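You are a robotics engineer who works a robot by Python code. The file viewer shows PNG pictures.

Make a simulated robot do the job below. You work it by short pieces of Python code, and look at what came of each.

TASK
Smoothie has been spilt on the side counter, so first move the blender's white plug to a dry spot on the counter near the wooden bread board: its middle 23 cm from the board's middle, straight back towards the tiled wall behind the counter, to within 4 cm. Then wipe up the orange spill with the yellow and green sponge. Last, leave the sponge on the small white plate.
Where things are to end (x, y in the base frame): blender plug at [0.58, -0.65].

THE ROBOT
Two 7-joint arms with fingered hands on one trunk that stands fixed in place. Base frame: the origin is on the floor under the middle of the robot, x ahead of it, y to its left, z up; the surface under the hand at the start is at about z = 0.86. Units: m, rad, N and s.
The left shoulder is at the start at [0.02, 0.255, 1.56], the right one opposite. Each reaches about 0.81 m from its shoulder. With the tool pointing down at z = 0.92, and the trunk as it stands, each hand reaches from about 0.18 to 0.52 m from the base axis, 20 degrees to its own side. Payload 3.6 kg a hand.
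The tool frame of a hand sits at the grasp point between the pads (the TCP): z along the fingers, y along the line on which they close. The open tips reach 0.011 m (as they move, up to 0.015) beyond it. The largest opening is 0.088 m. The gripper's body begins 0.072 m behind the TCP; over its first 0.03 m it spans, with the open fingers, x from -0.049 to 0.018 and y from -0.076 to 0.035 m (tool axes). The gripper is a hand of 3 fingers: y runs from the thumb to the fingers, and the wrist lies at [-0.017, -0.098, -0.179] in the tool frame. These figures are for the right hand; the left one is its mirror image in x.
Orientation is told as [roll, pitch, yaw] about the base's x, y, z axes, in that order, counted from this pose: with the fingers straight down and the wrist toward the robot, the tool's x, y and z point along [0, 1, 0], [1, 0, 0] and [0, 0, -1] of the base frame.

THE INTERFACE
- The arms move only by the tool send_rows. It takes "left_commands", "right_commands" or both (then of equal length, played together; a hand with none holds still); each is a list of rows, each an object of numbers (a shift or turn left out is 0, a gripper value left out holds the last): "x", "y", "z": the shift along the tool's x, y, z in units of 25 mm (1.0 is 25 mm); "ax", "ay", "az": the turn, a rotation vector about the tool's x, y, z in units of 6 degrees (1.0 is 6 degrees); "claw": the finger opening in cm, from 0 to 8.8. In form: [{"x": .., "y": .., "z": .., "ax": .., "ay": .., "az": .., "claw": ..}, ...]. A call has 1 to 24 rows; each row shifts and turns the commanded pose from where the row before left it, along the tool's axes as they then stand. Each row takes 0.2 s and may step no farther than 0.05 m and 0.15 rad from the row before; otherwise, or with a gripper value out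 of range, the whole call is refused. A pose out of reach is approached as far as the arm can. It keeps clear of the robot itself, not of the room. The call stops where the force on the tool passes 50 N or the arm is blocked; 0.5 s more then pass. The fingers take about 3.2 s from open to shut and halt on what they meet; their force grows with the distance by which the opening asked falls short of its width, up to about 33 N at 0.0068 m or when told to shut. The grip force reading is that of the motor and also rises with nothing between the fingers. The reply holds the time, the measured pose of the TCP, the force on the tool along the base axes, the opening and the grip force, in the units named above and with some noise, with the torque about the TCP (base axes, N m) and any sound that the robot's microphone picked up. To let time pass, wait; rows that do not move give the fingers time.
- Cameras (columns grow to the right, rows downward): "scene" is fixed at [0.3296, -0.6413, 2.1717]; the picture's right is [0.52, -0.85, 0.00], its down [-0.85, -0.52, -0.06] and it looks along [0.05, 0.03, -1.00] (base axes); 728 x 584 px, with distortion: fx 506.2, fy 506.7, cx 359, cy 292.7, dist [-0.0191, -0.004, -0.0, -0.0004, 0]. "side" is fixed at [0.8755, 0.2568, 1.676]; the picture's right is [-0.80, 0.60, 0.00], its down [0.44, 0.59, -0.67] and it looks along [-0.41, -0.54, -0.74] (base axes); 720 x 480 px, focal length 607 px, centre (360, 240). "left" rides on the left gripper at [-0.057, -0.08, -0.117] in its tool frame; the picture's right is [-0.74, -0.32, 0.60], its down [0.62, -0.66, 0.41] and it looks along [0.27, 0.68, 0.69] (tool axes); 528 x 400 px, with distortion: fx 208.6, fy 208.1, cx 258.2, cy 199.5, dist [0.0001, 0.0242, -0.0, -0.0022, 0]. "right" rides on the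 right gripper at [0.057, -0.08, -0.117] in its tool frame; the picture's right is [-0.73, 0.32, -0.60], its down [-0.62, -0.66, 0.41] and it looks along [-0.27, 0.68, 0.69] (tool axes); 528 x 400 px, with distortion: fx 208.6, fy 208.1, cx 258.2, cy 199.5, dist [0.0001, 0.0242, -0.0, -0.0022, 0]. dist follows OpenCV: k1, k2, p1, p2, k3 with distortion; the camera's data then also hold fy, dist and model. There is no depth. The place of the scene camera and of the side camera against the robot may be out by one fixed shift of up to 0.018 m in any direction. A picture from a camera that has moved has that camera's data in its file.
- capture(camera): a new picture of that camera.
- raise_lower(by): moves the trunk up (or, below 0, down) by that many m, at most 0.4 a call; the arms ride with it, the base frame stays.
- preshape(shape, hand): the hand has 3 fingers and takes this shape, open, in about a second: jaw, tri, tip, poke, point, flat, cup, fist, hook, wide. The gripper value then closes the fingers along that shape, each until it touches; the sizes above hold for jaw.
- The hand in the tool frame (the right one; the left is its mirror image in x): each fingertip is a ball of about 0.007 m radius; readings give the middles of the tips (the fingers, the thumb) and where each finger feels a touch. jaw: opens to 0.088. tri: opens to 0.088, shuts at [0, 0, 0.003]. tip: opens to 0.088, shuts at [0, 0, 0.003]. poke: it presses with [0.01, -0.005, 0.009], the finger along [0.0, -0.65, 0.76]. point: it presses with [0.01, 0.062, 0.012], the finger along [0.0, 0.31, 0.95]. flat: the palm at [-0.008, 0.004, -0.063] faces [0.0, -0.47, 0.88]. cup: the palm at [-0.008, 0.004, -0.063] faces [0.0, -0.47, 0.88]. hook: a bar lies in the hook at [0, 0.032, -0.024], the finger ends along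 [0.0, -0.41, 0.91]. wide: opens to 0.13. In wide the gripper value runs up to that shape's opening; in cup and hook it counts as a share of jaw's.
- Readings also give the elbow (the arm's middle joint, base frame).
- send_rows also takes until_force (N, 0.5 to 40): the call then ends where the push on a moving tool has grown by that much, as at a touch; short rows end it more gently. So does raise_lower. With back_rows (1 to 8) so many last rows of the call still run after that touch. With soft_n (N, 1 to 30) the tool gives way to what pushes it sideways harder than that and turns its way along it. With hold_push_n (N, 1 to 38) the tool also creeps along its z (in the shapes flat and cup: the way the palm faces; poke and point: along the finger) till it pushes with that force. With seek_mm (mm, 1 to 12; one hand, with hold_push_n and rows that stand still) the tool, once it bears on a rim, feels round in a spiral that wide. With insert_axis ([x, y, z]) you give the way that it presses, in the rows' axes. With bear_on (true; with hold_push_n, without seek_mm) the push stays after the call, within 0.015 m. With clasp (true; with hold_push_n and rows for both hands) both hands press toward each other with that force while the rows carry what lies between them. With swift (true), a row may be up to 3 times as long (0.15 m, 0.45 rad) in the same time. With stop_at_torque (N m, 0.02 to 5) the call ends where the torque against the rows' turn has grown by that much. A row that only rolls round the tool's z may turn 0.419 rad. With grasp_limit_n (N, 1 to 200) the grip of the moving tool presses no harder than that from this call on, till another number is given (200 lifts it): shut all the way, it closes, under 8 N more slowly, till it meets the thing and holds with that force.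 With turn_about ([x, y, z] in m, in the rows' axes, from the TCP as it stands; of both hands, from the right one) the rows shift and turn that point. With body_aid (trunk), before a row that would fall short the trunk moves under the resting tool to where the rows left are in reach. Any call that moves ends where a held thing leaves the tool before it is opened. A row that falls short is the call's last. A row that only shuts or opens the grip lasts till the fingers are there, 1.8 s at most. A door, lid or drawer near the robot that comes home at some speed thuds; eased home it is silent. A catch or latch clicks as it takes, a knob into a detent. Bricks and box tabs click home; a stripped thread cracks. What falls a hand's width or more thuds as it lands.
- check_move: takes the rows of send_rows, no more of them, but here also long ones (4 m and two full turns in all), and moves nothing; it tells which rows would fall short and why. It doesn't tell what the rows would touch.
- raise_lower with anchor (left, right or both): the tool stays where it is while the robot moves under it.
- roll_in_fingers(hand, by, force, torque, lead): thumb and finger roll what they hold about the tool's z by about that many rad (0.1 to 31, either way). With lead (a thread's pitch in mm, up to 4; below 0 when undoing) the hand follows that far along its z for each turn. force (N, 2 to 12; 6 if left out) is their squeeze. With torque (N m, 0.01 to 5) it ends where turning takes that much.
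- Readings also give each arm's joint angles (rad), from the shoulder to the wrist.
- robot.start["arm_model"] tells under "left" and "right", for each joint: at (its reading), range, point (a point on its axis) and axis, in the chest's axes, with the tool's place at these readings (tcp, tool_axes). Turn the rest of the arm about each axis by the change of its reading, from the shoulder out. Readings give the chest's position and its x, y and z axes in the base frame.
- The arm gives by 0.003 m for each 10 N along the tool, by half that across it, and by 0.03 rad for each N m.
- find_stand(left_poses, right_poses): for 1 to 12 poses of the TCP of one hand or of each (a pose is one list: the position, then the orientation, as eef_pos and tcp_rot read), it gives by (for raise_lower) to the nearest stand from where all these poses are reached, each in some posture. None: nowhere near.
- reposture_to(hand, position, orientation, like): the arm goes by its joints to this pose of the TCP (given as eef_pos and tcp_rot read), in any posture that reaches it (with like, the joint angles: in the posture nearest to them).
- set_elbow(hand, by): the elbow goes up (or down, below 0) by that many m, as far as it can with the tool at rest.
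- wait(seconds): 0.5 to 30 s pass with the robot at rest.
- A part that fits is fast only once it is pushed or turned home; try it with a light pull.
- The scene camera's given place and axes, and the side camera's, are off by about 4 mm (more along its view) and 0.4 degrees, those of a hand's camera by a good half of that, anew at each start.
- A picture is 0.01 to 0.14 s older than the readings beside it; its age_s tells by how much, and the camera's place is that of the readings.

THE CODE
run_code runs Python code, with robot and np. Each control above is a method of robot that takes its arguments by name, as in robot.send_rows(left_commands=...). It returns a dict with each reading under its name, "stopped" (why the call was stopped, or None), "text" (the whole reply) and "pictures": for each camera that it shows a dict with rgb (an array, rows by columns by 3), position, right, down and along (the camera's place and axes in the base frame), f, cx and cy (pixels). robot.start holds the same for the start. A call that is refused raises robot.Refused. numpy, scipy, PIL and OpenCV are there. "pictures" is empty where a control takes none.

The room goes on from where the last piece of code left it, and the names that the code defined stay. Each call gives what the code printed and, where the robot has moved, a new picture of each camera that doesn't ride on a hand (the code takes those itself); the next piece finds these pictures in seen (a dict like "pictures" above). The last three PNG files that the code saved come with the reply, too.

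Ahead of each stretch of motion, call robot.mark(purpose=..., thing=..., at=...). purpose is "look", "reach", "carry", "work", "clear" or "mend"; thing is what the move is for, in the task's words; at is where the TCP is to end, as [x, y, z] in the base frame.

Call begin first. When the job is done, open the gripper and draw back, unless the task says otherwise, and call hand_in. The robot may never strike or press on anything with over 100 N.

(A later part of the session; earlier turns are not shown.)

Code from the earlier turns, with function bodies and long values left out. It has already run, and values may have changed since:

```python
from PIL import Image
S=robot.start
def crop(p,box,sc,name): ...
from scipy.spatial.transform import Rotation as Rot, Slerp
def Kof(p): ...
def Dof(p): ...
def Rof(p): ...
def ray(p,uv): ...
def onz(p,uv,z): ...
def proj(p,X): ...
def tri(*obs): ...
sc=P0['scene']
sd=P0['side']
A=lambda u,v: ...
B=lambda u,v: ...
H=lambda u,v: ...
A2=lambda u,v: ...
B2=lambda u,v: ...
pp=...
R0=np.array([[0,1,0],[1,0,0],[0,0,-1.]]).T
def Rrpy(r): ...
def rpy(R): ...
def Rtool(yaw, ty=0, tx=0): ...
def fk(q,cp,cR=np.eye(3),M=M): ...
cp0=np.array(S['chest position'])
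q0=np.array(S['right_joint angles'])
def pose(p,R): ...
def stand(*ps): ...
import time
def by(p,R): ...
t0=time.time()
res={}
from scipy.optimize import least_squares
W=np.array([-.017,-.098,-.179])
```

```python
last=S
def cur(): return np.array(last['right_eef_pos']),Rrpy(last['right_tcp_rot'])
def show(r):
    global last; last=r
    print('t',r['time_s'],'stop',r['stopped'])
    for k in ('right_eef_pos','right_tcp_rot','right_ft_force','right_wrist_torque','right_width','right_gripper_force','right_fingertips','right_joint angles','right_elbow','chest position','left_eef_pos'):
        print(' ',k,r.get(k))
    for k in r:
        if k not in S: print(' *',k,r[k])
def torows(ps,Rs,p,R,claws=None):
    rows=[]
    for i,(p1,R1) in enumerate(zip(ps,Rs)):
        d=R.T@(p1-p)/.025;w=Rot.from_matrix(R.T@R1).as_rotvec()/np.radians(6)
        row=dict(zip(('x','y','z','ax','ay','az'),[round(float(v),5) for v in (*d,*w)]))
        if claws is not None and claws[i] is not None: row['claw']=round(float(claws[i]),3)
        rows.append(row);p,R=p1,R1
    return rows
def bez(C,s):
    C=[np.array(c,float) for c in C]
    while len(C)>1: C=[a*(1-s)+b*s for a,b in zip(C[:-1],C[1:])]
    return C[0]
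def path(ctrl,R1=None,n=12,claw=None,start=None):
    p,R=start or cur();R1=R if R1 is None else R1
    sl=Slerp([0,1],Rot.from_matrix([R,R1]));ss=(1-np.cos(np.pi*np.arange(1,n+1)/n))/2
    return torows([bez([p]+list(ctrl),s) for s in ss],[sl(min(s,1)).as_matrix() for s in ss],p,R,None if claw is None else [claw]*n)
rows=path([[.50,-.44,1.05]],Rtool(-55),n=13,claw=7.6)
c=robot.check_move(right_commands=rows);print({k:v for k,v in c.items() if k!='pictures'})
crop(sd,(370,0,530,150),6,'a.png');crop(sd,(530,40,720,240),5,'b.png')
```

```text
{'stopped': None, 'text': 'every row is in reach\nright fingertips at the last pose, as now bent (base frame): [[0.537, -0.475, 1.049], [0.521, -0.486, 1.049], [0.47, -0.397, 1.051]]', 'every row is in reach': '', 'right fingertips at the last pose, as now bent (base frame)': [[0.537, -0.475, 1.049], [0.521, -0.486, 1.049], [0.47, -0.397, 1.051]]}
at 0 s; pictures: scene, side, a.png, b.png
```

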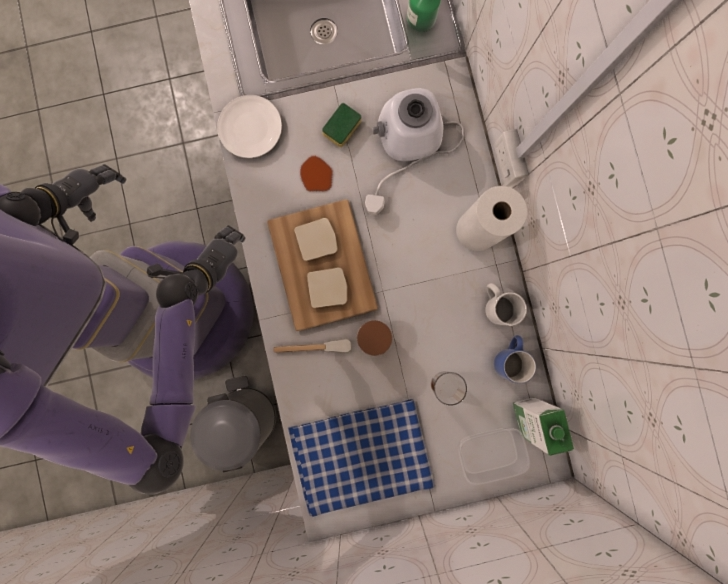

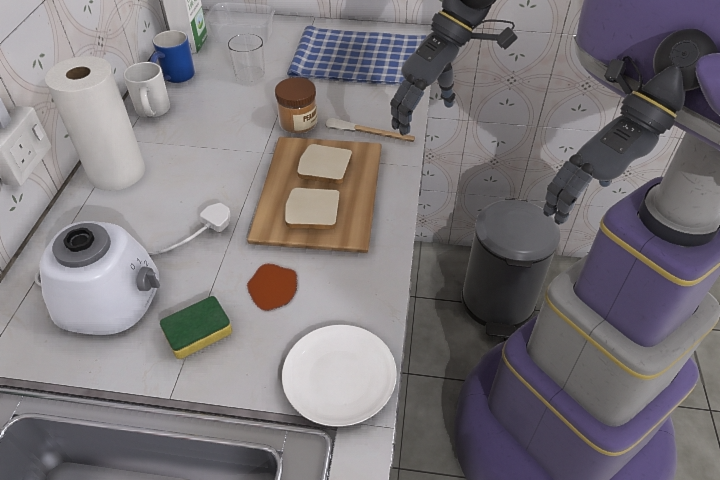

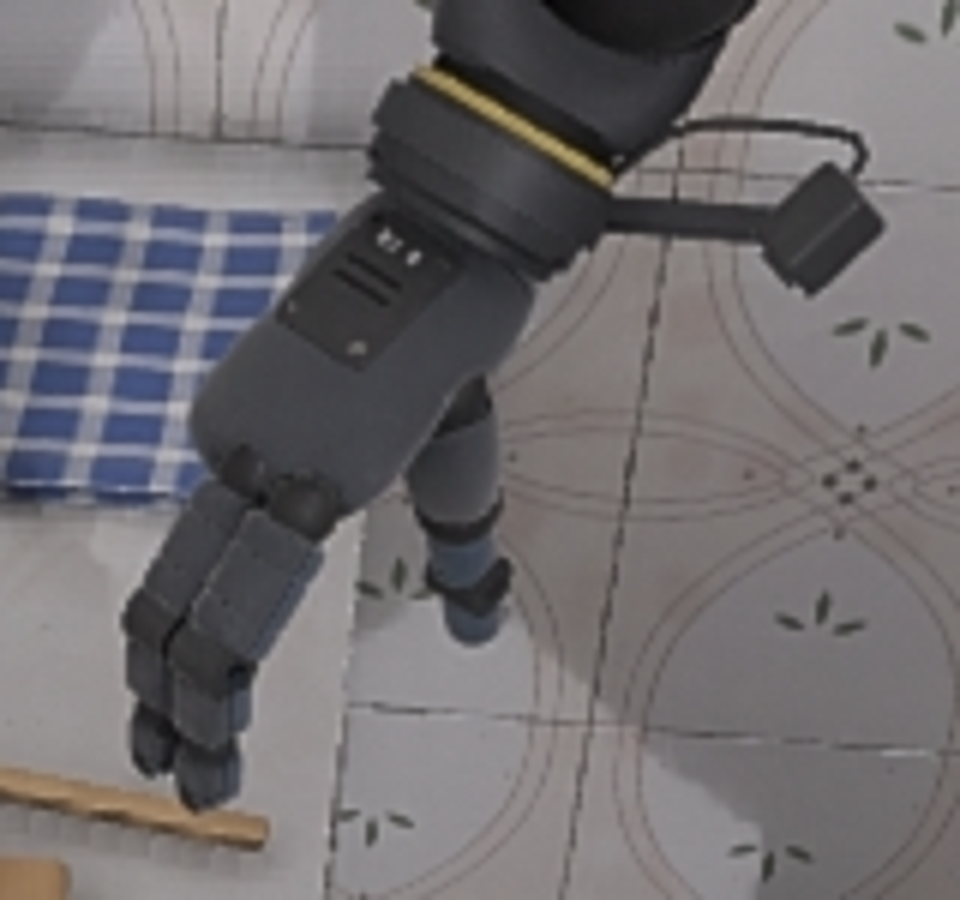

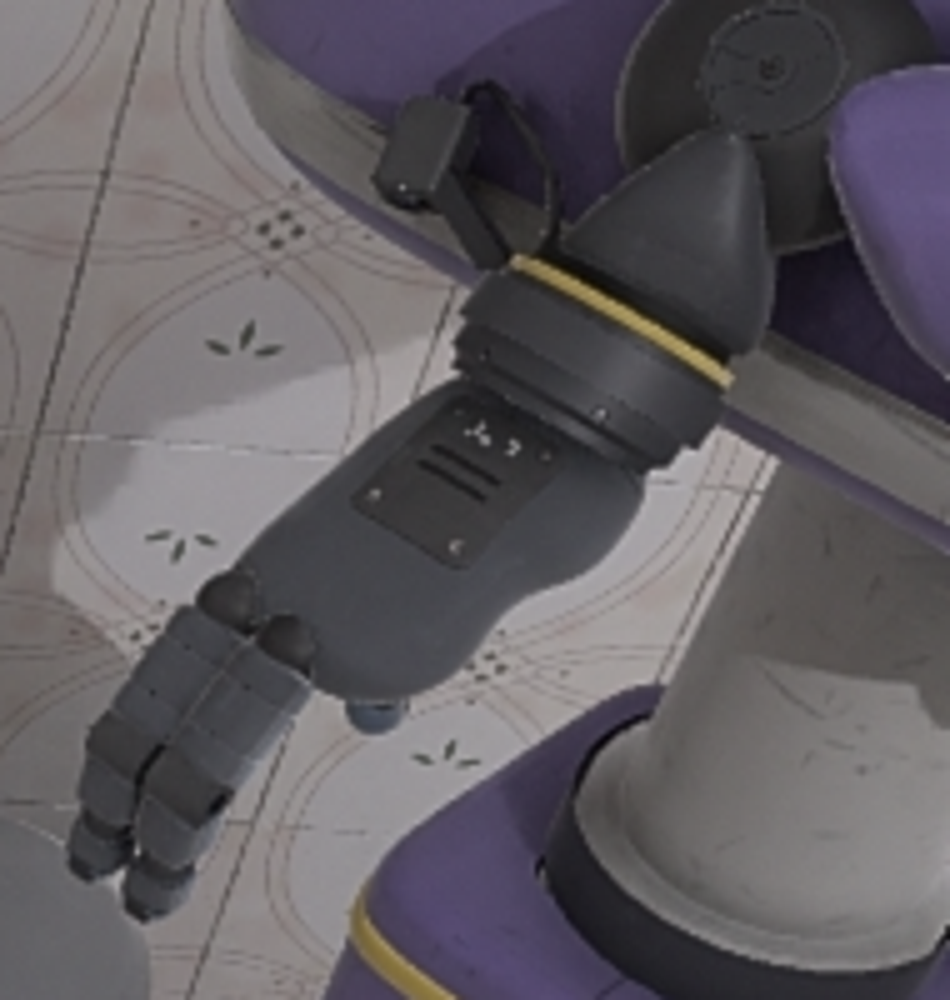

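```python
robot.mark(purpose='reach',thing="blender's white plug",at=[.618,-.515,.89])
r=robot.send_rows(right_commands=rows);show(r)
c1=robot.capture(camera='right')['pictures']['right'];crop(c1,(0,0,528,400),2,'a.png')
```

```text
t 3.8 stop None
  right_eef_pos [0.4995, -0.4391, 1.0527]
  right_tcp_rot [0.002, 0.0, -0.955]
  right_ft_force [0.2, -0.3, -1.4]
  right_wrist_torque [-0.01, 0.02, 0.0]
  right_width 0.0764
  right_gripper_force 0.1
  right_fingertips [[0.0103, 0.045, 0.004], [-0.0099, 0.0453, 0.004], [0.0, -0.0461, 0.0034]]
  right_joint angles [0.339, 0.384, -0.218, 1.159, -0.155, -1.127, 1.162]
  right_elbow [0.1416, -0.3646, 1.2944]
  chest position [0.0039, -0.0021, 1.5603]
  left_eef_pos [0.2844, -0.0418, 1.1102]
 * right joints allow a turn about the tool's z of [0.873, -1.745]
at 4 s; pictures: scene, side, a.png
```

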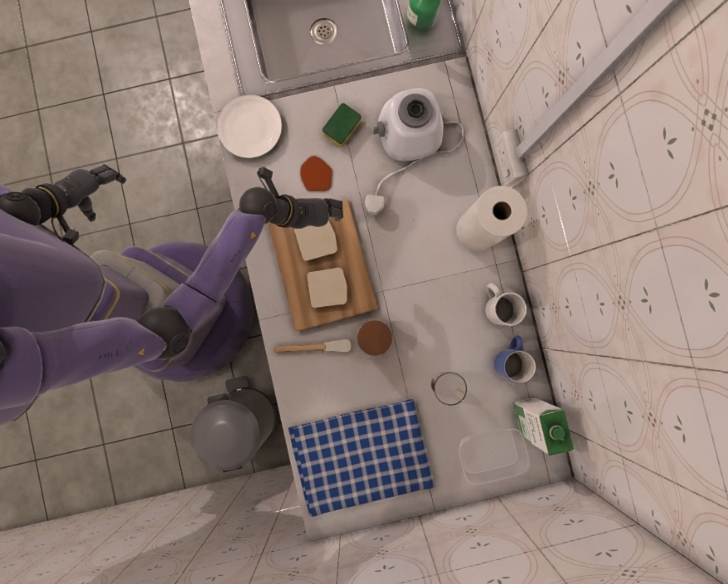

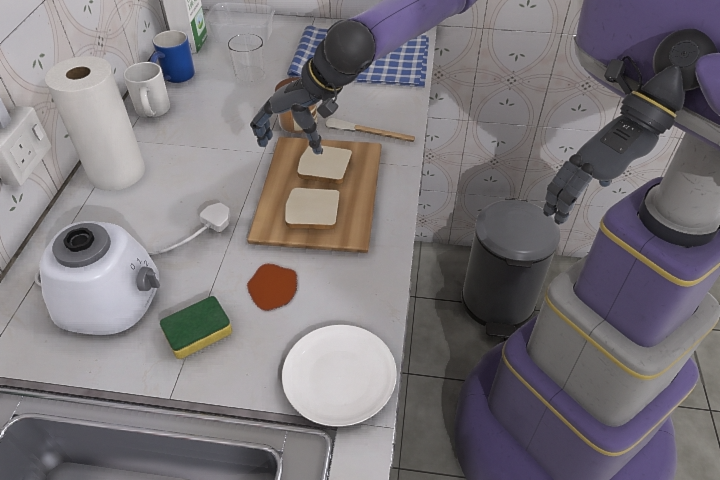

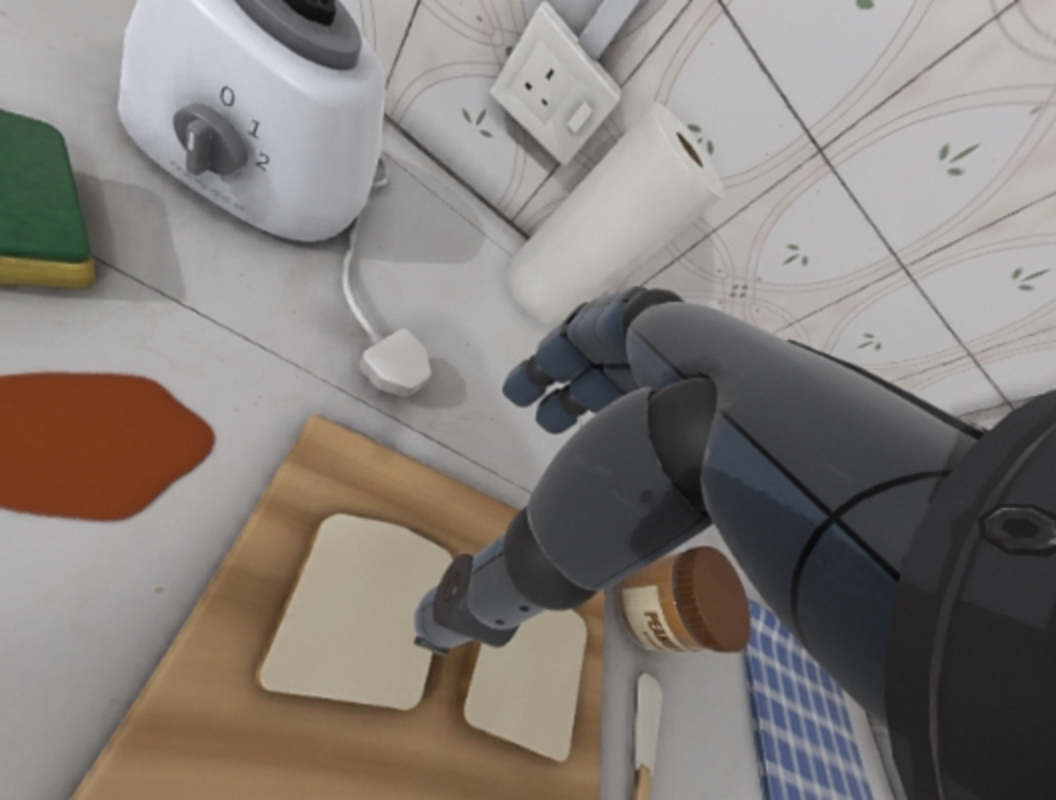

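```python
r=robot.raise_lower(by=-.4,anchor='right');show(r);print(r['chest axes'],r['left_ft_force'],r['left_elbow'])
print('plug',onz(c1,H(397,357),.902),onz(c1,H(397,357),.898),tri((c1,H(397,357)),(sc,A(678,533)),(sd,B(586,282))))
print('board1',onz(c1,H(314,415),.876),tri((c1,H(314,415)),(sc,A(571,518)),(sd,B(683,360))))
crop(c1,(170,150,230,210),14,'a.png')
```

```text
t 8.2 stop None
  right_eef_pos [0.5, -0.4395, 1.0513]
  right_tcp_rot [0.003, 0.0, -0.964]
  right_ft_force [-0.4, 0.5, 0.5]
  right_wrist_torque [0.01, 0.02, 0.0]
  right_width 0.0764
  right_gripper_force 0.1
  right_fingertips [[0.0103, 0.045, 0.004], [-0.0099, 0.0453, 0.004], [0.0, -0.0461, 0.0034]]
  right_joint angles [0.555, 0.571, -0.105, 1.848, 0.066, -1.927, 0.93]
  right_elbow [0.1909, -0.417, 1.0743]
  chest position [0.0219, -0.0017, 1.2902]
  left_eef_pos [0.2812, -0.0412, 0.8301]
 * right hand out of reach, approached as far as the arm can row 1
[[0.9987, 0.0, -0.0502], [0.0, 1.0, 0.001], [0.0502, -0.001, 0.9987]] [0.6, 0.8, 0.0] [0.1543, 0.2618, 1.0005]
plug [ 0.6238 -0.5138  0.902 ] [ 0.6257 -0.5164  0.898 ] (array([ 0.6193, -0.5119,  0.904 ]), [0.0033, 0.0055, 0.0024])
board1 [ 0.5996 -0.45    0.876 ] (array([ 0.5958, -0.4464,  0.8783]), [0.0036, 0.0047, 0.0022])
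at 8 s; pictures: scene, side, a.png
```

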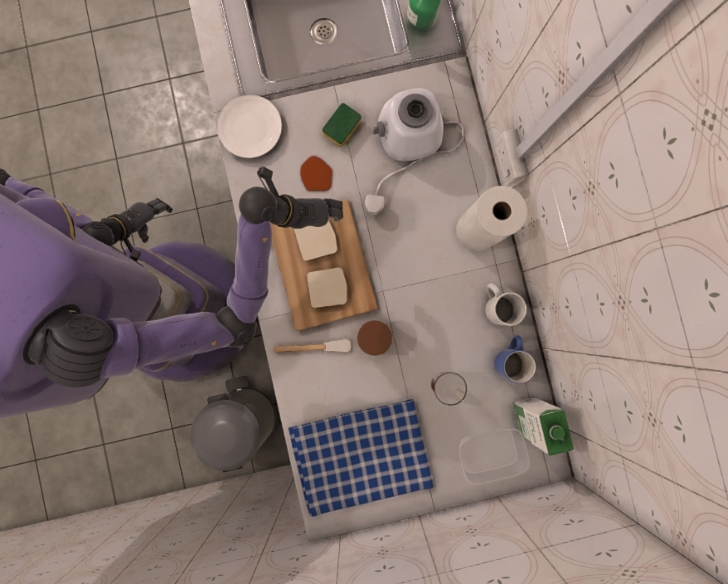

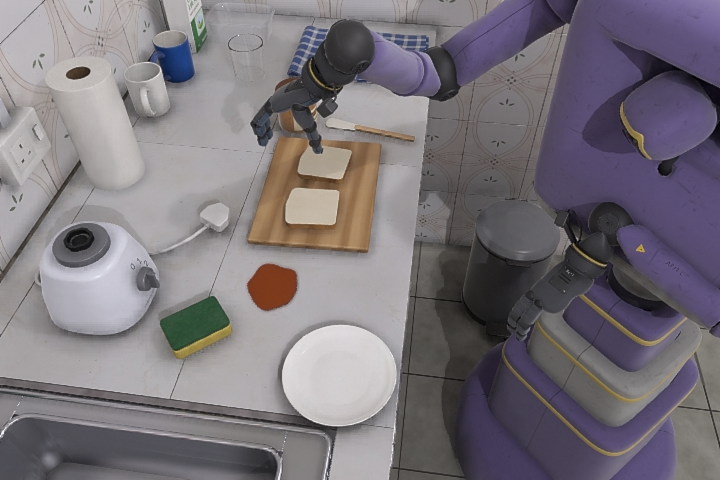

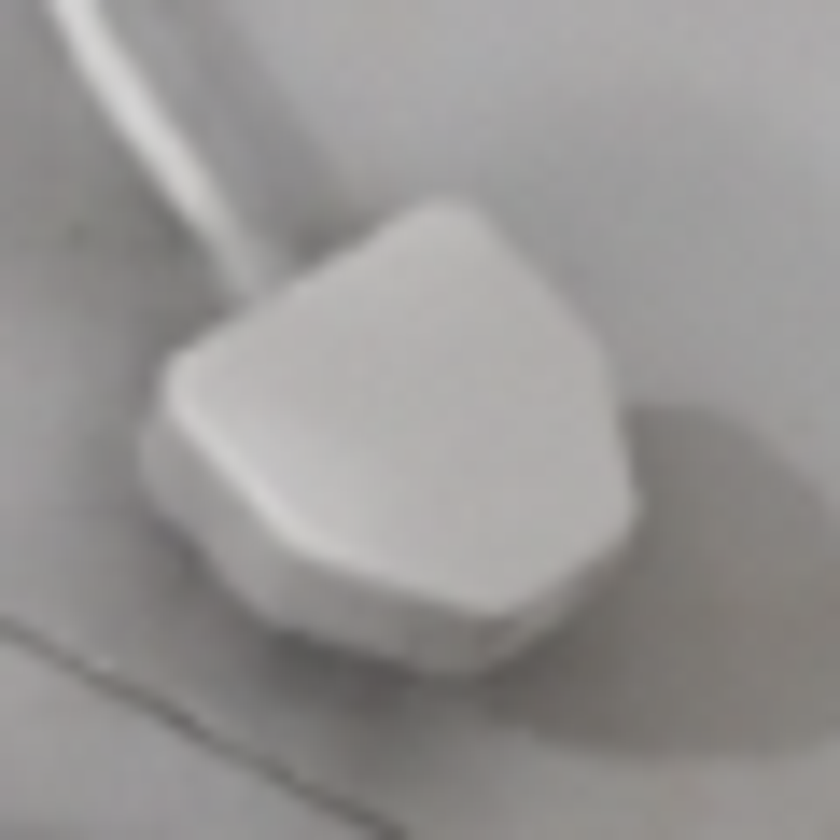

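```python
C2=lambda u,v:((u+.5)/14-.5+170,(v+.5)/14-.5+150)
hc=[(155,372),(455,188),(603,352),(640,520),(490,620),(300,545)]
PL=[]
for (a,b),h in zip(pp,hc):
    X,e=tri((sc,A2(*a)),(sd,B2(*b)),(c1,C2(*h)));X2,e2=tri((sd,B2(*b)),(c1,C2(*h)));PL.append(X2);print(X,e,X2,e2,onz(c1,C2(*h),.902))
PL=np.array(PL);print(PL.mean(0))
for i,j in((0,1),(5,2)):
    v=PL[j]-PL[i];print(np.linalg.norm(v),np.degrees(np.arctan2(v[1],v[0])))
# fingertips in the fixed cameras, to see their shift
from PIL import ImageDraw
def over(p,pts,box,s,name):
    im=Image.fromarray(p['rgb']).crop(box);im=im.resize((im.width*s,im.height*s),Image.BICUBIC);d=ImageDraw.Draw(im)
    for u,v in proj(p,np.array(pts)):
        u=(u+.5-box[0])*s;v=(v+.5-box[1])*s;d.ellipse([u-3,v-3,u+3,v+3],fill='red')
    im.save(name)
def tips():
    p,R=cur();return [p+R@np.array(t) for t in last['right_fingertips']]
p,R=cur()
over(seen['side'],tips()+[p+R@W,p+R@np.array([.057,-.08,-.117])],(240,10,390,170),6,'a.png')
over(seen['scene'],tips()+[p+R@W,p+R@np.array([.057,-.08,-.117])],(230,160,360,240),8,'b.png')
over(c1,tips(),(180,140,340,340),5,'c.png')
```

```text
[ 0.6281 -0.4838  0.9026] [0.0052, 0.0034, 0.0034] [ 0.631  -0.4872  0.8996] [0.0015, 0.0015] [ 0.6308 -0.4875  0.902 ]
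[ 0.6444 -0.5248  0.9081] [0.004, 0.0026, 0.0026] [ 0.6467 -0.5267  0.9068] [0.0013, 0.0013] [ 0.6503 -0.5317  0.902 ]
[ 0.6224 -0.5339  0.909 ] [0.0035, 0.0027, 0.0023] [ 0.6243 -0.5372  0.9063] [0.0012, 0.0012] [ 0.627  -0.5418  0.902 ]
[ 0.5996 -0.5291  0.9094] [0.0053, 0.0031, 0.0029] [ 0.6024 -0.5316  0.9077] [0.001, 0.001] [ 0.6052 -0.537   0.902 ]
[ 0.5923 -0.5092  0.9053] [0.0057, 0.0031, 0.003] [ 0.5953 -0.511   0.9044] [0.0007, 0.0007] [ 0.5965 -0.5133  0.902 ]
[ 0.6061 -0.4912  0.9045] [0.004, 0.0027, 0.0027] [ 0.6082 -0.4943  0.9017] [0.0012, 0.0012] [ 0.6088 -0.4954  0.902 ]
[ 0.618  -0.5147  0.9044]
0.043175594601606845 -68.31533855367108
0.04602233760482522 -69.41431987640784
at 8 s; pictures: a.png, b.png, c.png
```

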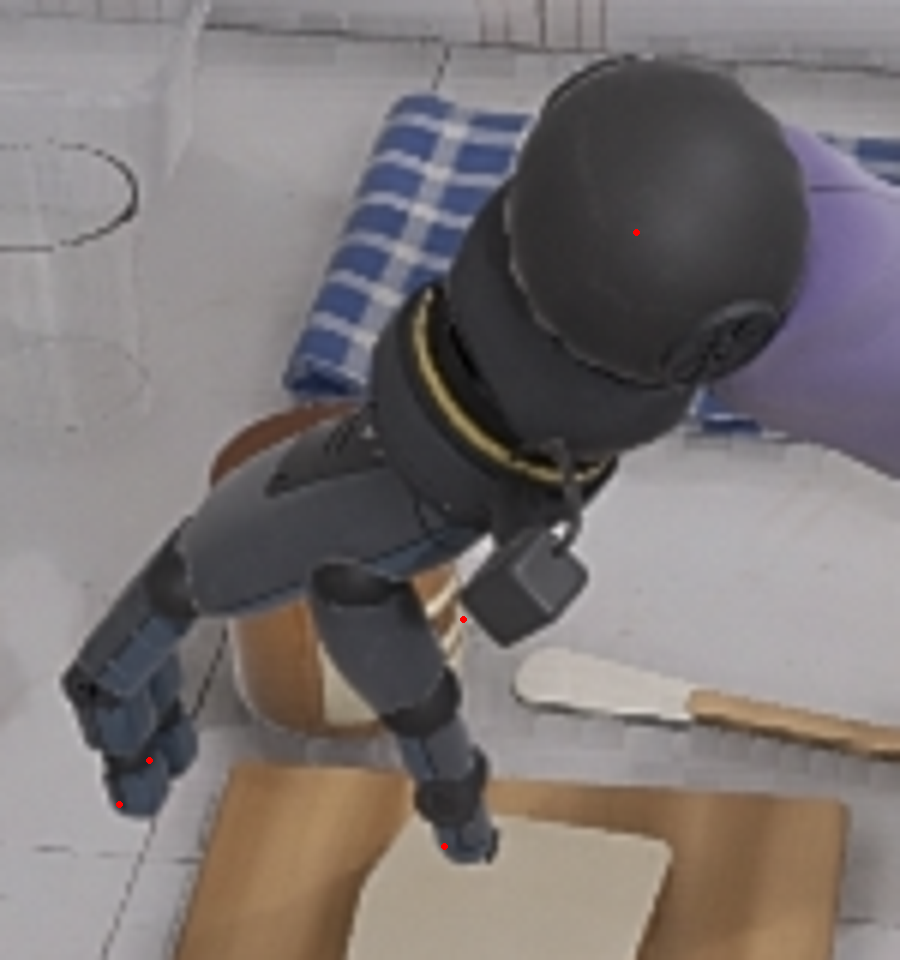

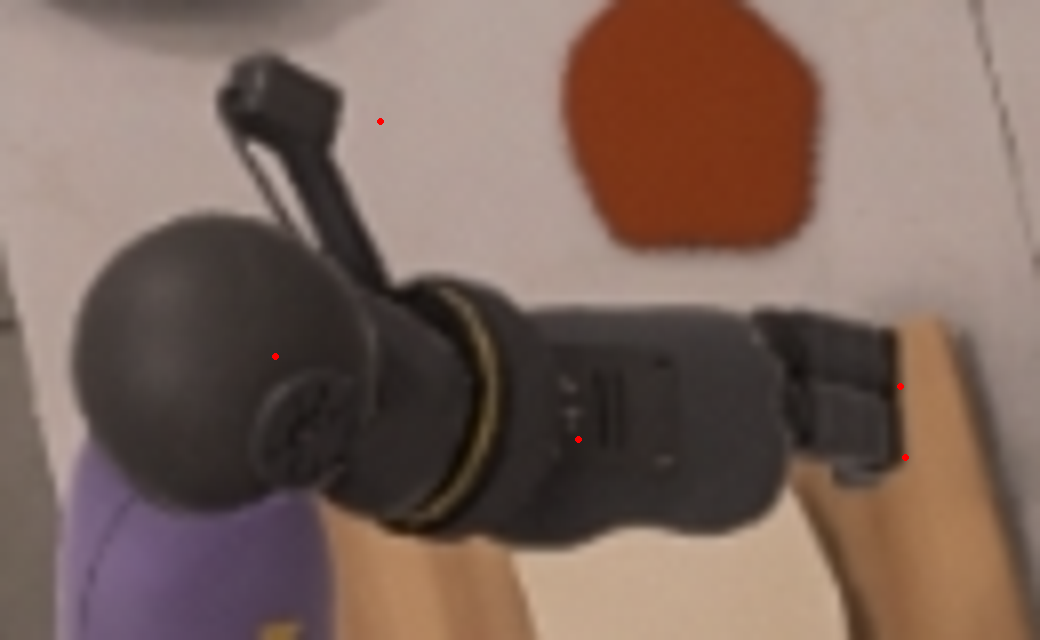

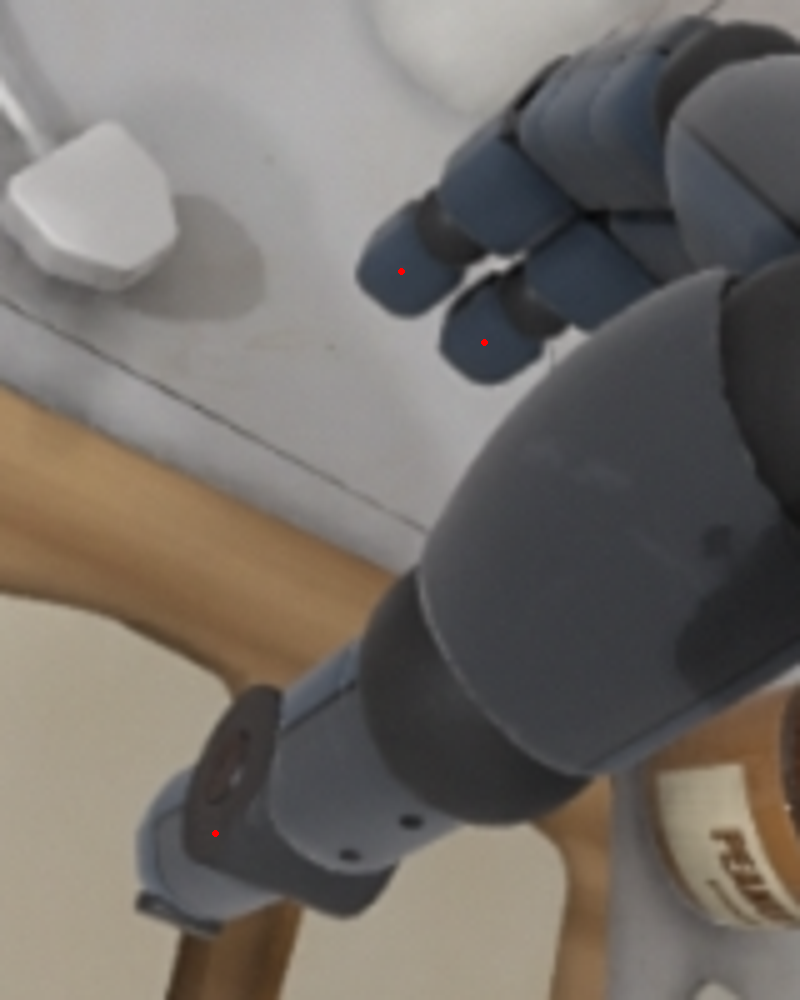

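```python
def go(rows,**kw):
    c=robot.check_move(right_commands=rows)
    if 'every row is in reach' not in c['text']:
        print(c['text']);raise RuntimeError('not in reach')
    r=robot.send_rows(right_commands=rows,**kw);show(r);return r
robot.mark(purpose='reach',thing="blender's white plug",at=[.625,-.515,.892])
go(path([[.625,-.515,1.068]],Rtool(-69),n=8))
r=robot.raise_lower(by=-.125);show(r)
c2=robot.capture(camera='right')['pictures']['right'];crop(c2,(0,0,528,400),2,'a.png');over(c2,tips(),(150,200,300,350),6,'b.png')
```

```text
t 10.1 stop None
  right_eef_pos [0.6236, -0.5146, 1.068]
  right_tcp_rot [-0.003, 0.003, -1.202]
  right_ft_force [-0.6, -0.5, -0.1]
  right_wrist_torque [-0.03, 0.03, 0.02]
  right_width 0.0764
  right_gripper_force 0.1
  right_fingertips [[0.0103, 0.045, 0.004], [-0.0099, 0.0453, 0.004], [0.0, -0.0461, 0.0034]]
  right_joint angles [1.08, 0.457, -0.227, 0.942, -0.106, -1.607, 0.977]
  right_elbow [0.2934, -0.3867, 1.1696]
  chest position [0.0224, -0.0016, 1.2903]
  left_eef_pos [0.2804, -0.0419, 0.8283]
 * right joints allow a turn about the tool's z of [0.349, -1.571]
t 12.2 stop None
  right_eef_pos [0.6234, -0.5153, 0.9442]
  right_tcp_rot [-0.001, 0.002, -1.2]
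  right_ft_force [-0.7, -0.9, 0.3]
  right_wrist_torque [0.04, 0.02, 0.0]
  right_width 0.0764
  right_gripper_force 0.0
  right_fingertips [[0.0103, 0.045, 0.004], [-0.0099, 0.0453, 0.004], [0.0, -0.0461, 0.0034]]
  right_joint angles [1.031, 0.38, 0.026, 1.166, -0.291, -1.693, 0.829]
  right_elbow [0.3142, -0.3712, 1.0042]
  chest position [0.0507, -0.0008, 1.1625]
  left_eef_pos [0.2737, -0.0422, 0.6874]
at 12 s; pictures: scene, side, a.png, b.png
```

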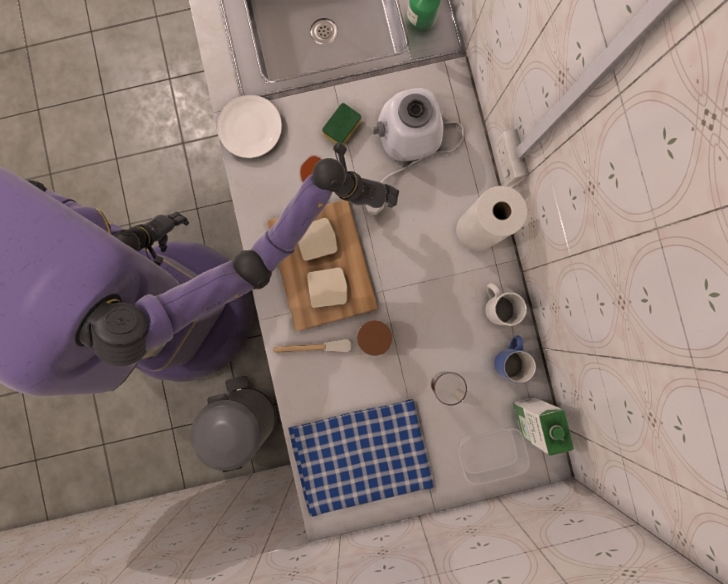

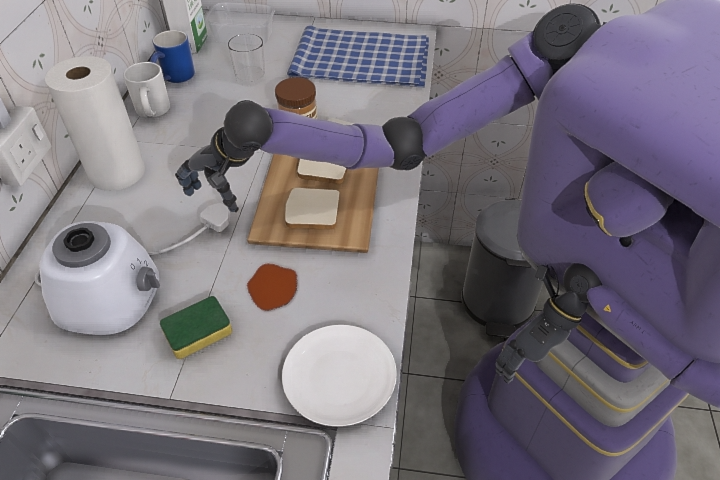

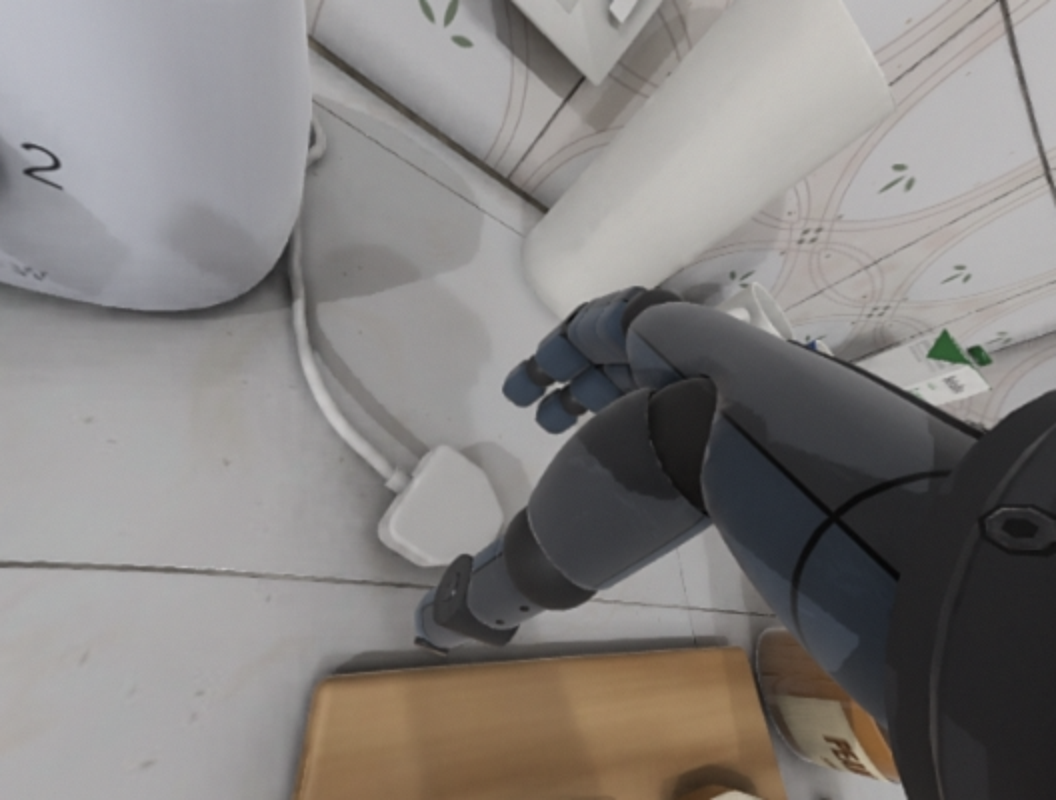

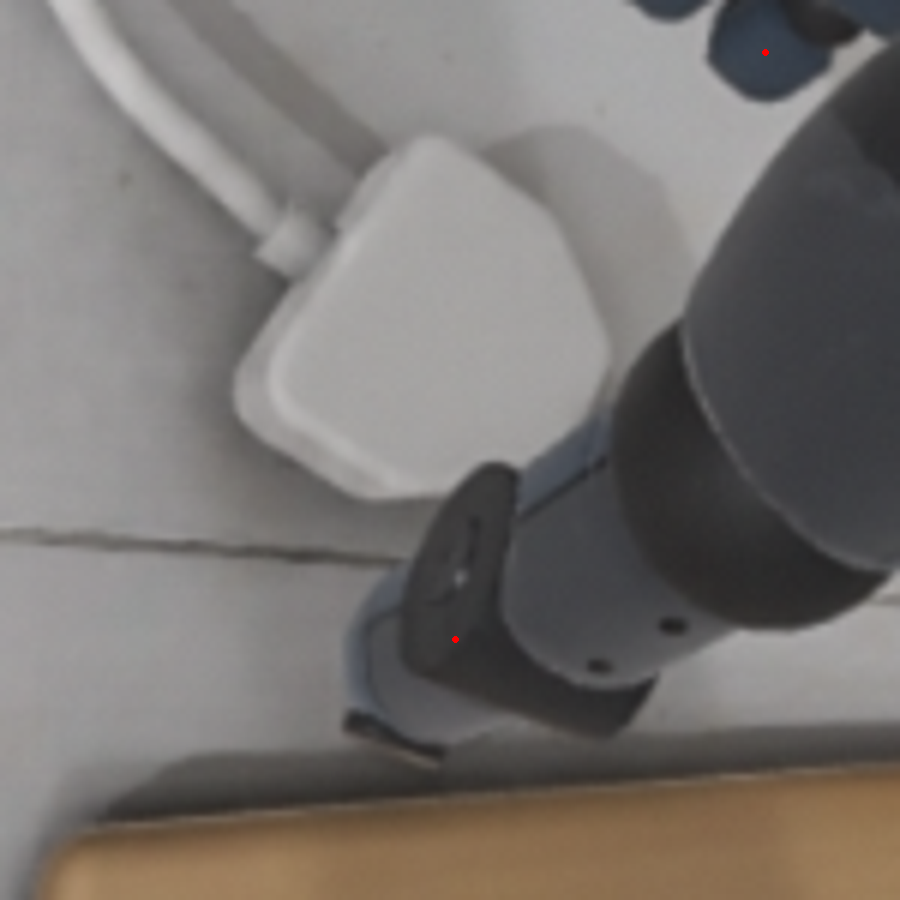

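```python
C3=lambda u,v:((u+.5)/6-.5+150,(v+.5)/6-.5+200)
h2={0:(258,398),1:(428,122),2:(552,212),3:(612,360),5:(395,487)}
p,R=cur()
for i,h in h2.items():
    X,e=tri((c1,C2(*hc[i])),(c2,C3(*h)));print(i,X,e,'tool',R.T@(X-p))
print('board1',tri((c1,H(314,415)),(c2,H(318,679))))
print('spot',tri((c1,H(465,343)),(c2,H(591,383))) if 0 else '')
def chest(): return np.array(last['chest position']),np.array(last['chest axes']).T
def ikseq(q,poses,cp,cR):
    out=[];q=np.array(q,float)
    for p1,R1 in poses:
        for _ in range(200):
            p,R,pts=fk(q,cp,cR);e=np.r_[p1-p,Rot.from_matrix(R1@R.T).as_rotvec()]
            if np.linalg.norm(e)<1e-4:break
            J=np.zeros((6,7))
            for i in range(7):
                dq=q.copy();dq[i]+=1e-5;pp_,RR,_=fk(dq,cp,cR);J[:,i]=np.r_[pp_-p,Rot.from_matrix(RR@R.T).as_rotvec()]/1e-5
            d=J.T@np.linalg.solve(J@J.T+1e-5*np.eye(6),e);q=q+d*min(1,.05/np.abs(d).max())
        out.append((q.copy(),pts[3],round(float(np.linalg.norm(e)),4),round(float(np.linalg.norm(pts[5]-pts[1])),3)))
    return out
for o in ikseq(last['right_joint angles'],[(np.array([.625,-.515,.892]),Rtool(-69)),(np.array([.61,-.58,.93]),Rtool(-69)),(np.array([.586,-.648,.892]),Rtool(-69))],*chest()):print(o)
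```

```text
0 [ 0.633  -0.489   0.8976] [0.0008, 0.0008] tool [ 0.0185 -0.0209  0.0467]
1 [ 0.6506 -0.532   0.9013] [0.0002, 0.0002] tool [0.0193 0.0255 0.0428]
2 [ 0.6276 -0.5424  0.9006] [0.0004, 0.0004] tool [-0.0059  0.0269  0.0436]
3 [ 0.6044 -0.5345  0.9035] [0.0012, 0.0012] tool [-0.0247  0.011   0.0407]
5 [ 0.6115 -0.4983  0.8954] [0.0008, 0.0008] tool [-0.0049 -0.02    0.0489]
board1 (array([ 0.6028, -0.4517,  0.8677]), [0.0014, 0.0014])
spot 
(array([ 0.9639,  0.3656,  0.0313,  1.0943, -0.2943, -1.5721,  0.8903]), array([ 0.3044, -0.3661,  0.9879]), 0.0, 0.543)
(array([ 1.0296,  0.4795,  0.0805,  1.0458, -0.2333, -1.5581,  0.7701]), array([ 0.3032, -0.3997,  1.0132]), 0.0, 0.549)
(array([ 0.9963,  0.5765,  0.1413,  0.8892, -0.1699, -1.3687,  0.7139]), array([ 0.2855, -0.4272,  1.0159]), 0.0, 0.567)
at 12 s; pictures: none, as the robot has not moved
```

```python
G=np.array([.6282,-.5167,.8905])
robot.mark(purpose='reach',thing="blender's white plug",at=G.tolist())
rows=path([G+[0,0,.025],G],Rtool(-69),n=6,claw=6.8)+[{'claw':3.6},{}]
r=go(rows,grasp_limit_n=16)
c3=robot.capture(camera='right')['pictures']['right'];crop(c3,(100,100,400,360),3,'a.png')
```

```text
t 14.8 stop None
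  right_eef_pos [0.6286, -0.5165, 0.889]
  right_tcp_rot [0.001, -0.004, -1.211]
  right_ft_force [-0.4, -0.5, -0.2]
  right_wrist_torque [0.03, -0.04, 0.0]
  right_width 0.0429
  right_gripper_force 16.0
  right_fingertips [[0.0104, 0.029, 0.0039], [-0.0106, 0.0308, 0.0039], [0.0001, -0.0293, 0.0029]]
  right_joint angles [0.967, 0.361, 0.03, 1.084, -0.304, -1.562, 0.899]
  right_elbow [0.3049, -0.3656, 0.992]
  chest position [0.051, -0.0009, 1.1624]
  left_eef_pos [0.2743, -0.0418, 0.6855]
 * left_mean force [-0.39, -0.07, -0.05]
 * right_mean force [0.9, -0.2, -0.33]
 * right_touch [[0.009, 0.0246, 0.0043], [-0.0087, 0.0246, 0.0036], [-0.0005, -0.0235, 0.0021]]
 * right joints allow a turn about the tool's z of [0.524, -1.745]
at 15 s; pictures: scene, side, a.png
```

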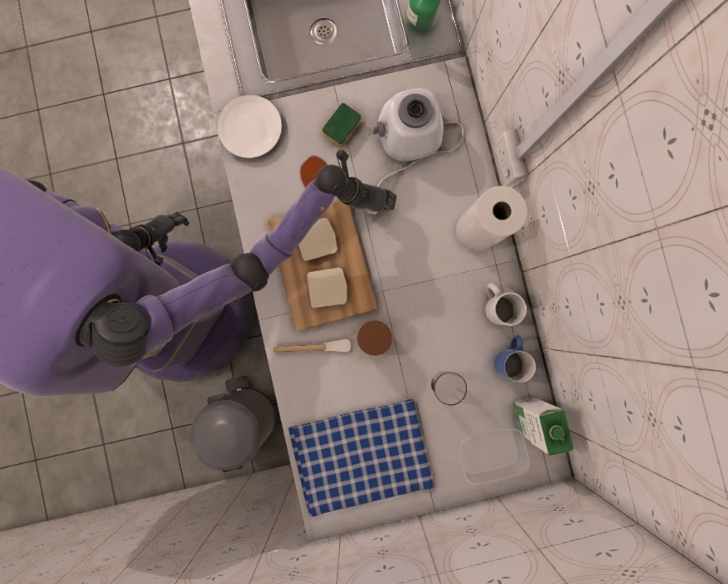

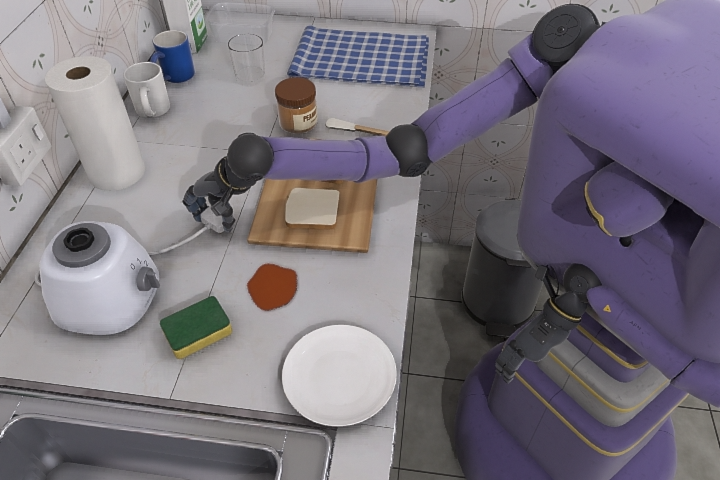

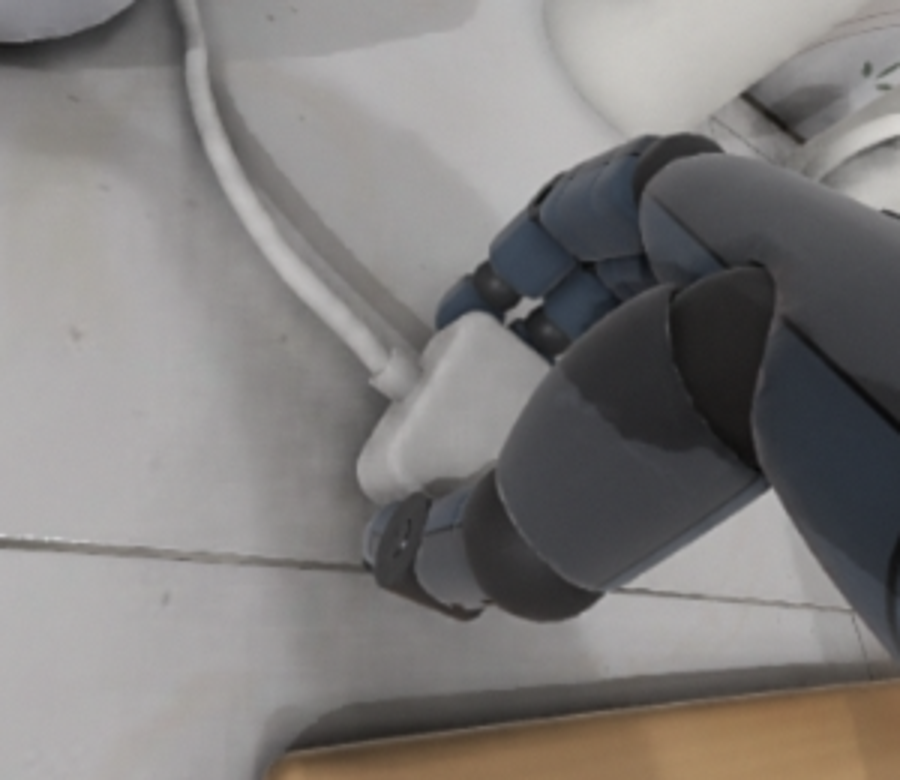

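```python
T=np.array([.589,-.647,.889])
robot.mark(purpose='carry',thing="blender's white plug",at=T.tolist())
p,R=cur()
r=go(path([p+[0,0,.045],T+[0,0,.05],T+[0,0,.007]],Rtool(-70),n=14)+[{},{}])
c4=robot.capture(camera='right')['pictures']['right'];crop(c4,(0,0,528,400),2,'a.png')
```

```text
t 15.7 stop stopped in row 3 (left hand): the arm was blocked (arm near the robot's body); the commanded pose is now the measured one
  right_eef_pos [0.629, -0.5173, 0.8898]
  right_tcp_rot [0.001, -0.004, -1.211]
  right_ft_force [0.5, 0.2, 0.0]
  right_wrist_torque [0.01, 0.07, 0.02]
  right_width 0.042
  right_gripper_force 15.9
  right_fingertips [[0.0098, 0.0289, 0.0032], [-0.0105, 0.0296, 0.0029], [-0.0008, -0.0292, 0.0016]]
  right_joint angles [0.967, 0.363, 0.031, 1.086, -0.304, -1.566, 0.897]
  right_elbow [0.3049, -0.3656, 0.992]
  chest position [0.051, -0.0009, 1.1624]
  left_eef_pos [0.2743, -0.0418, 0.6855]
 * right_touch [[0.0094, 0.0241, 0.0043], [-0.0092, 0.0241, 0.0038], [-0.001, -0.0245, 0.0027]]
 * right joints allow a turn about the tool's z of [0.524, -1.745]
 * stops so far 1
 * stopped in row 3 (left hand) the arm was blocked (arm near the robot's body); the commanded pose is now the measured one
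at 16 s; pictures: scene, side, a.png
```

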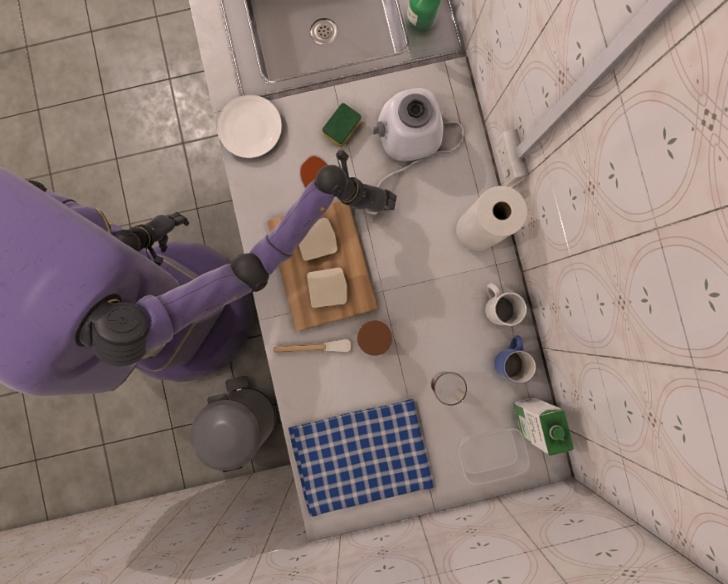

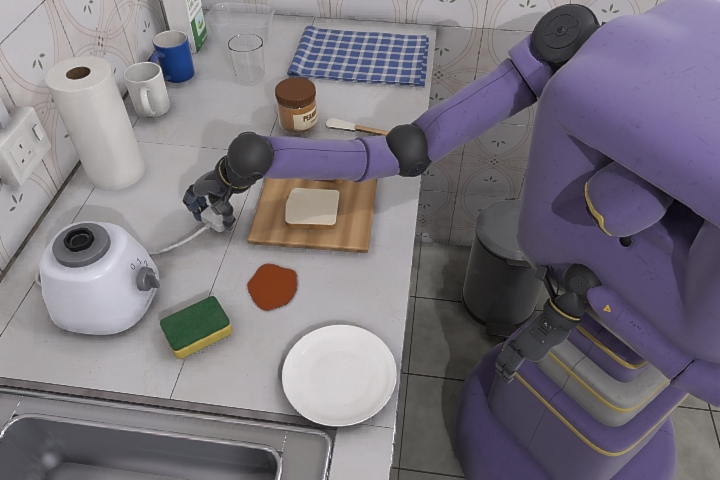

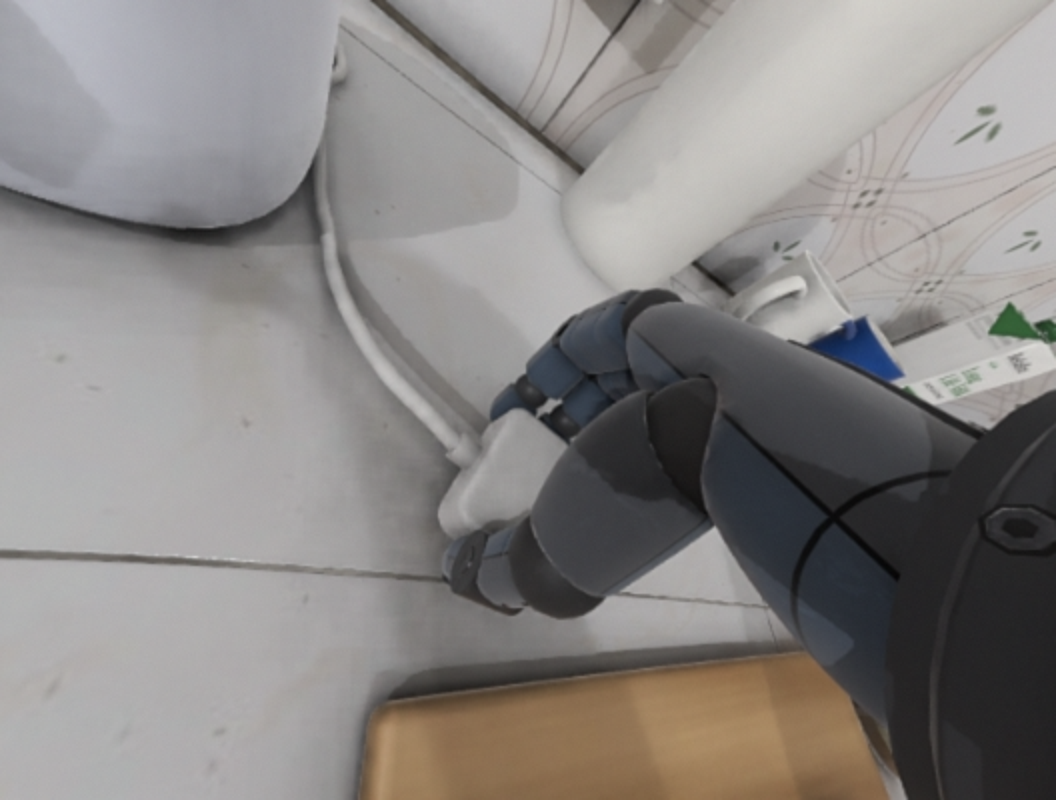

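```python
print(r['text'])
pl,Rl=np.array(last['left_eef_pos']),Rrpy(last['left_tcp_rot'])
print(fk(last['left_joint angles'],*chest(),M=S['arm_model']['left'])[2])
L1=[.38,.10,.76]
lrows=path([L1],None,n=8,start=(pl,Rl))
print(robot.check_move(left_commands=lrows)['text'])
cl=robot.capture(camera='left')['pictures']['left'];crop(cl,(0,0,528,400),2,'a.png');crop(seen['side'],(470,200,720,420),4,'b.png')
```

```text
time_s: 15.7
left_eef_pos: [0.2743, -0.0418, 0.6855]
left_tcp_rot: [-0.001, 0.114, 0.0]
left_ft_force: [-0.2, 0.3, -0.4]
left_wrist_torque: [0.01, 0.0, 0.02]
left_width: 0.0879
left_gripper_force: 0.1
left_shape: jaw
left_fingertips: [[-0.0103, 0.052, 0.0028], [0.0098, 0.0508, 0.0028], [0.0004, -0.0505, 0.0006]]
left_joint angles: [0.415, 0.117, -1.447, 1.799, -0.23, -1.649, 1.426]
left_elbow: [0.1598, 0.2619, 0.8669]
right_eef_pos: [0.629, -0.5173, 0.8898]
right_tcp_rot: [0.001, -0.004, -1.211]
right_ft_force: [0.5, 0.2, 0.0]
right_wrist_torque: [0.01, 0.07, 0.02]
right_width: 0.042
right_gripper_force: 15.9
right_shape: jaw
right_fingertips: [[0.0098, 0.0289, 0.0032], [-0.0105, 0.0296, 0.0029], [-0.0008, -0.0292, 0.0016]]
right_touch: [[0.0094, 0.0241, 0.0043], [-0.0092, 0.0241, 0.0038], [-0.001, -0.0245, 0.0027]]
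right_joint angles: [0.967, 0.363, 0.031, 1.086, -0.304, -1.566, 0.897]
right_elbow: [0.3049, -0.3656, 0.992]
right joints allow a turn about the tool's z of: [0.524, -1.745]
trunk travel left (down, up): [-0.306, 0.451]
chest position: [0.051, -0.0009, 1.1624]
chest axes: [[0.9918, 0.0001, -0.1281], [0.0, 1.0, 0.001], [0.1281, -0.001, 0.9918]]
stops so far: 1
stopped in row 3 (left hand): the arm was blocked (arm near the robot's body); the commanded pose is now the measured one
[[ 0.0689  0.1874  1.1609]
 [ 0.0689  0.2554  1.1608]
 [ 0.0954  0.2663  1.0717]
 [ 0.1614  0.2631  0.8616]
 [ 0.178   0.169   0.847 ]
 [ 0.1945 -0.0242  0.8747]
 [ 0.2225 -0.0243  0.8274]]
every row is in reach
left fingertips at the last pose, as now bent (base frame): [[0.43, 0.09, 0.753], [0.43, 0.11, 0.753], [0.328, 0.1, 0.767]]
at 16 s; pictures: scene, side, a.png, b.png
```

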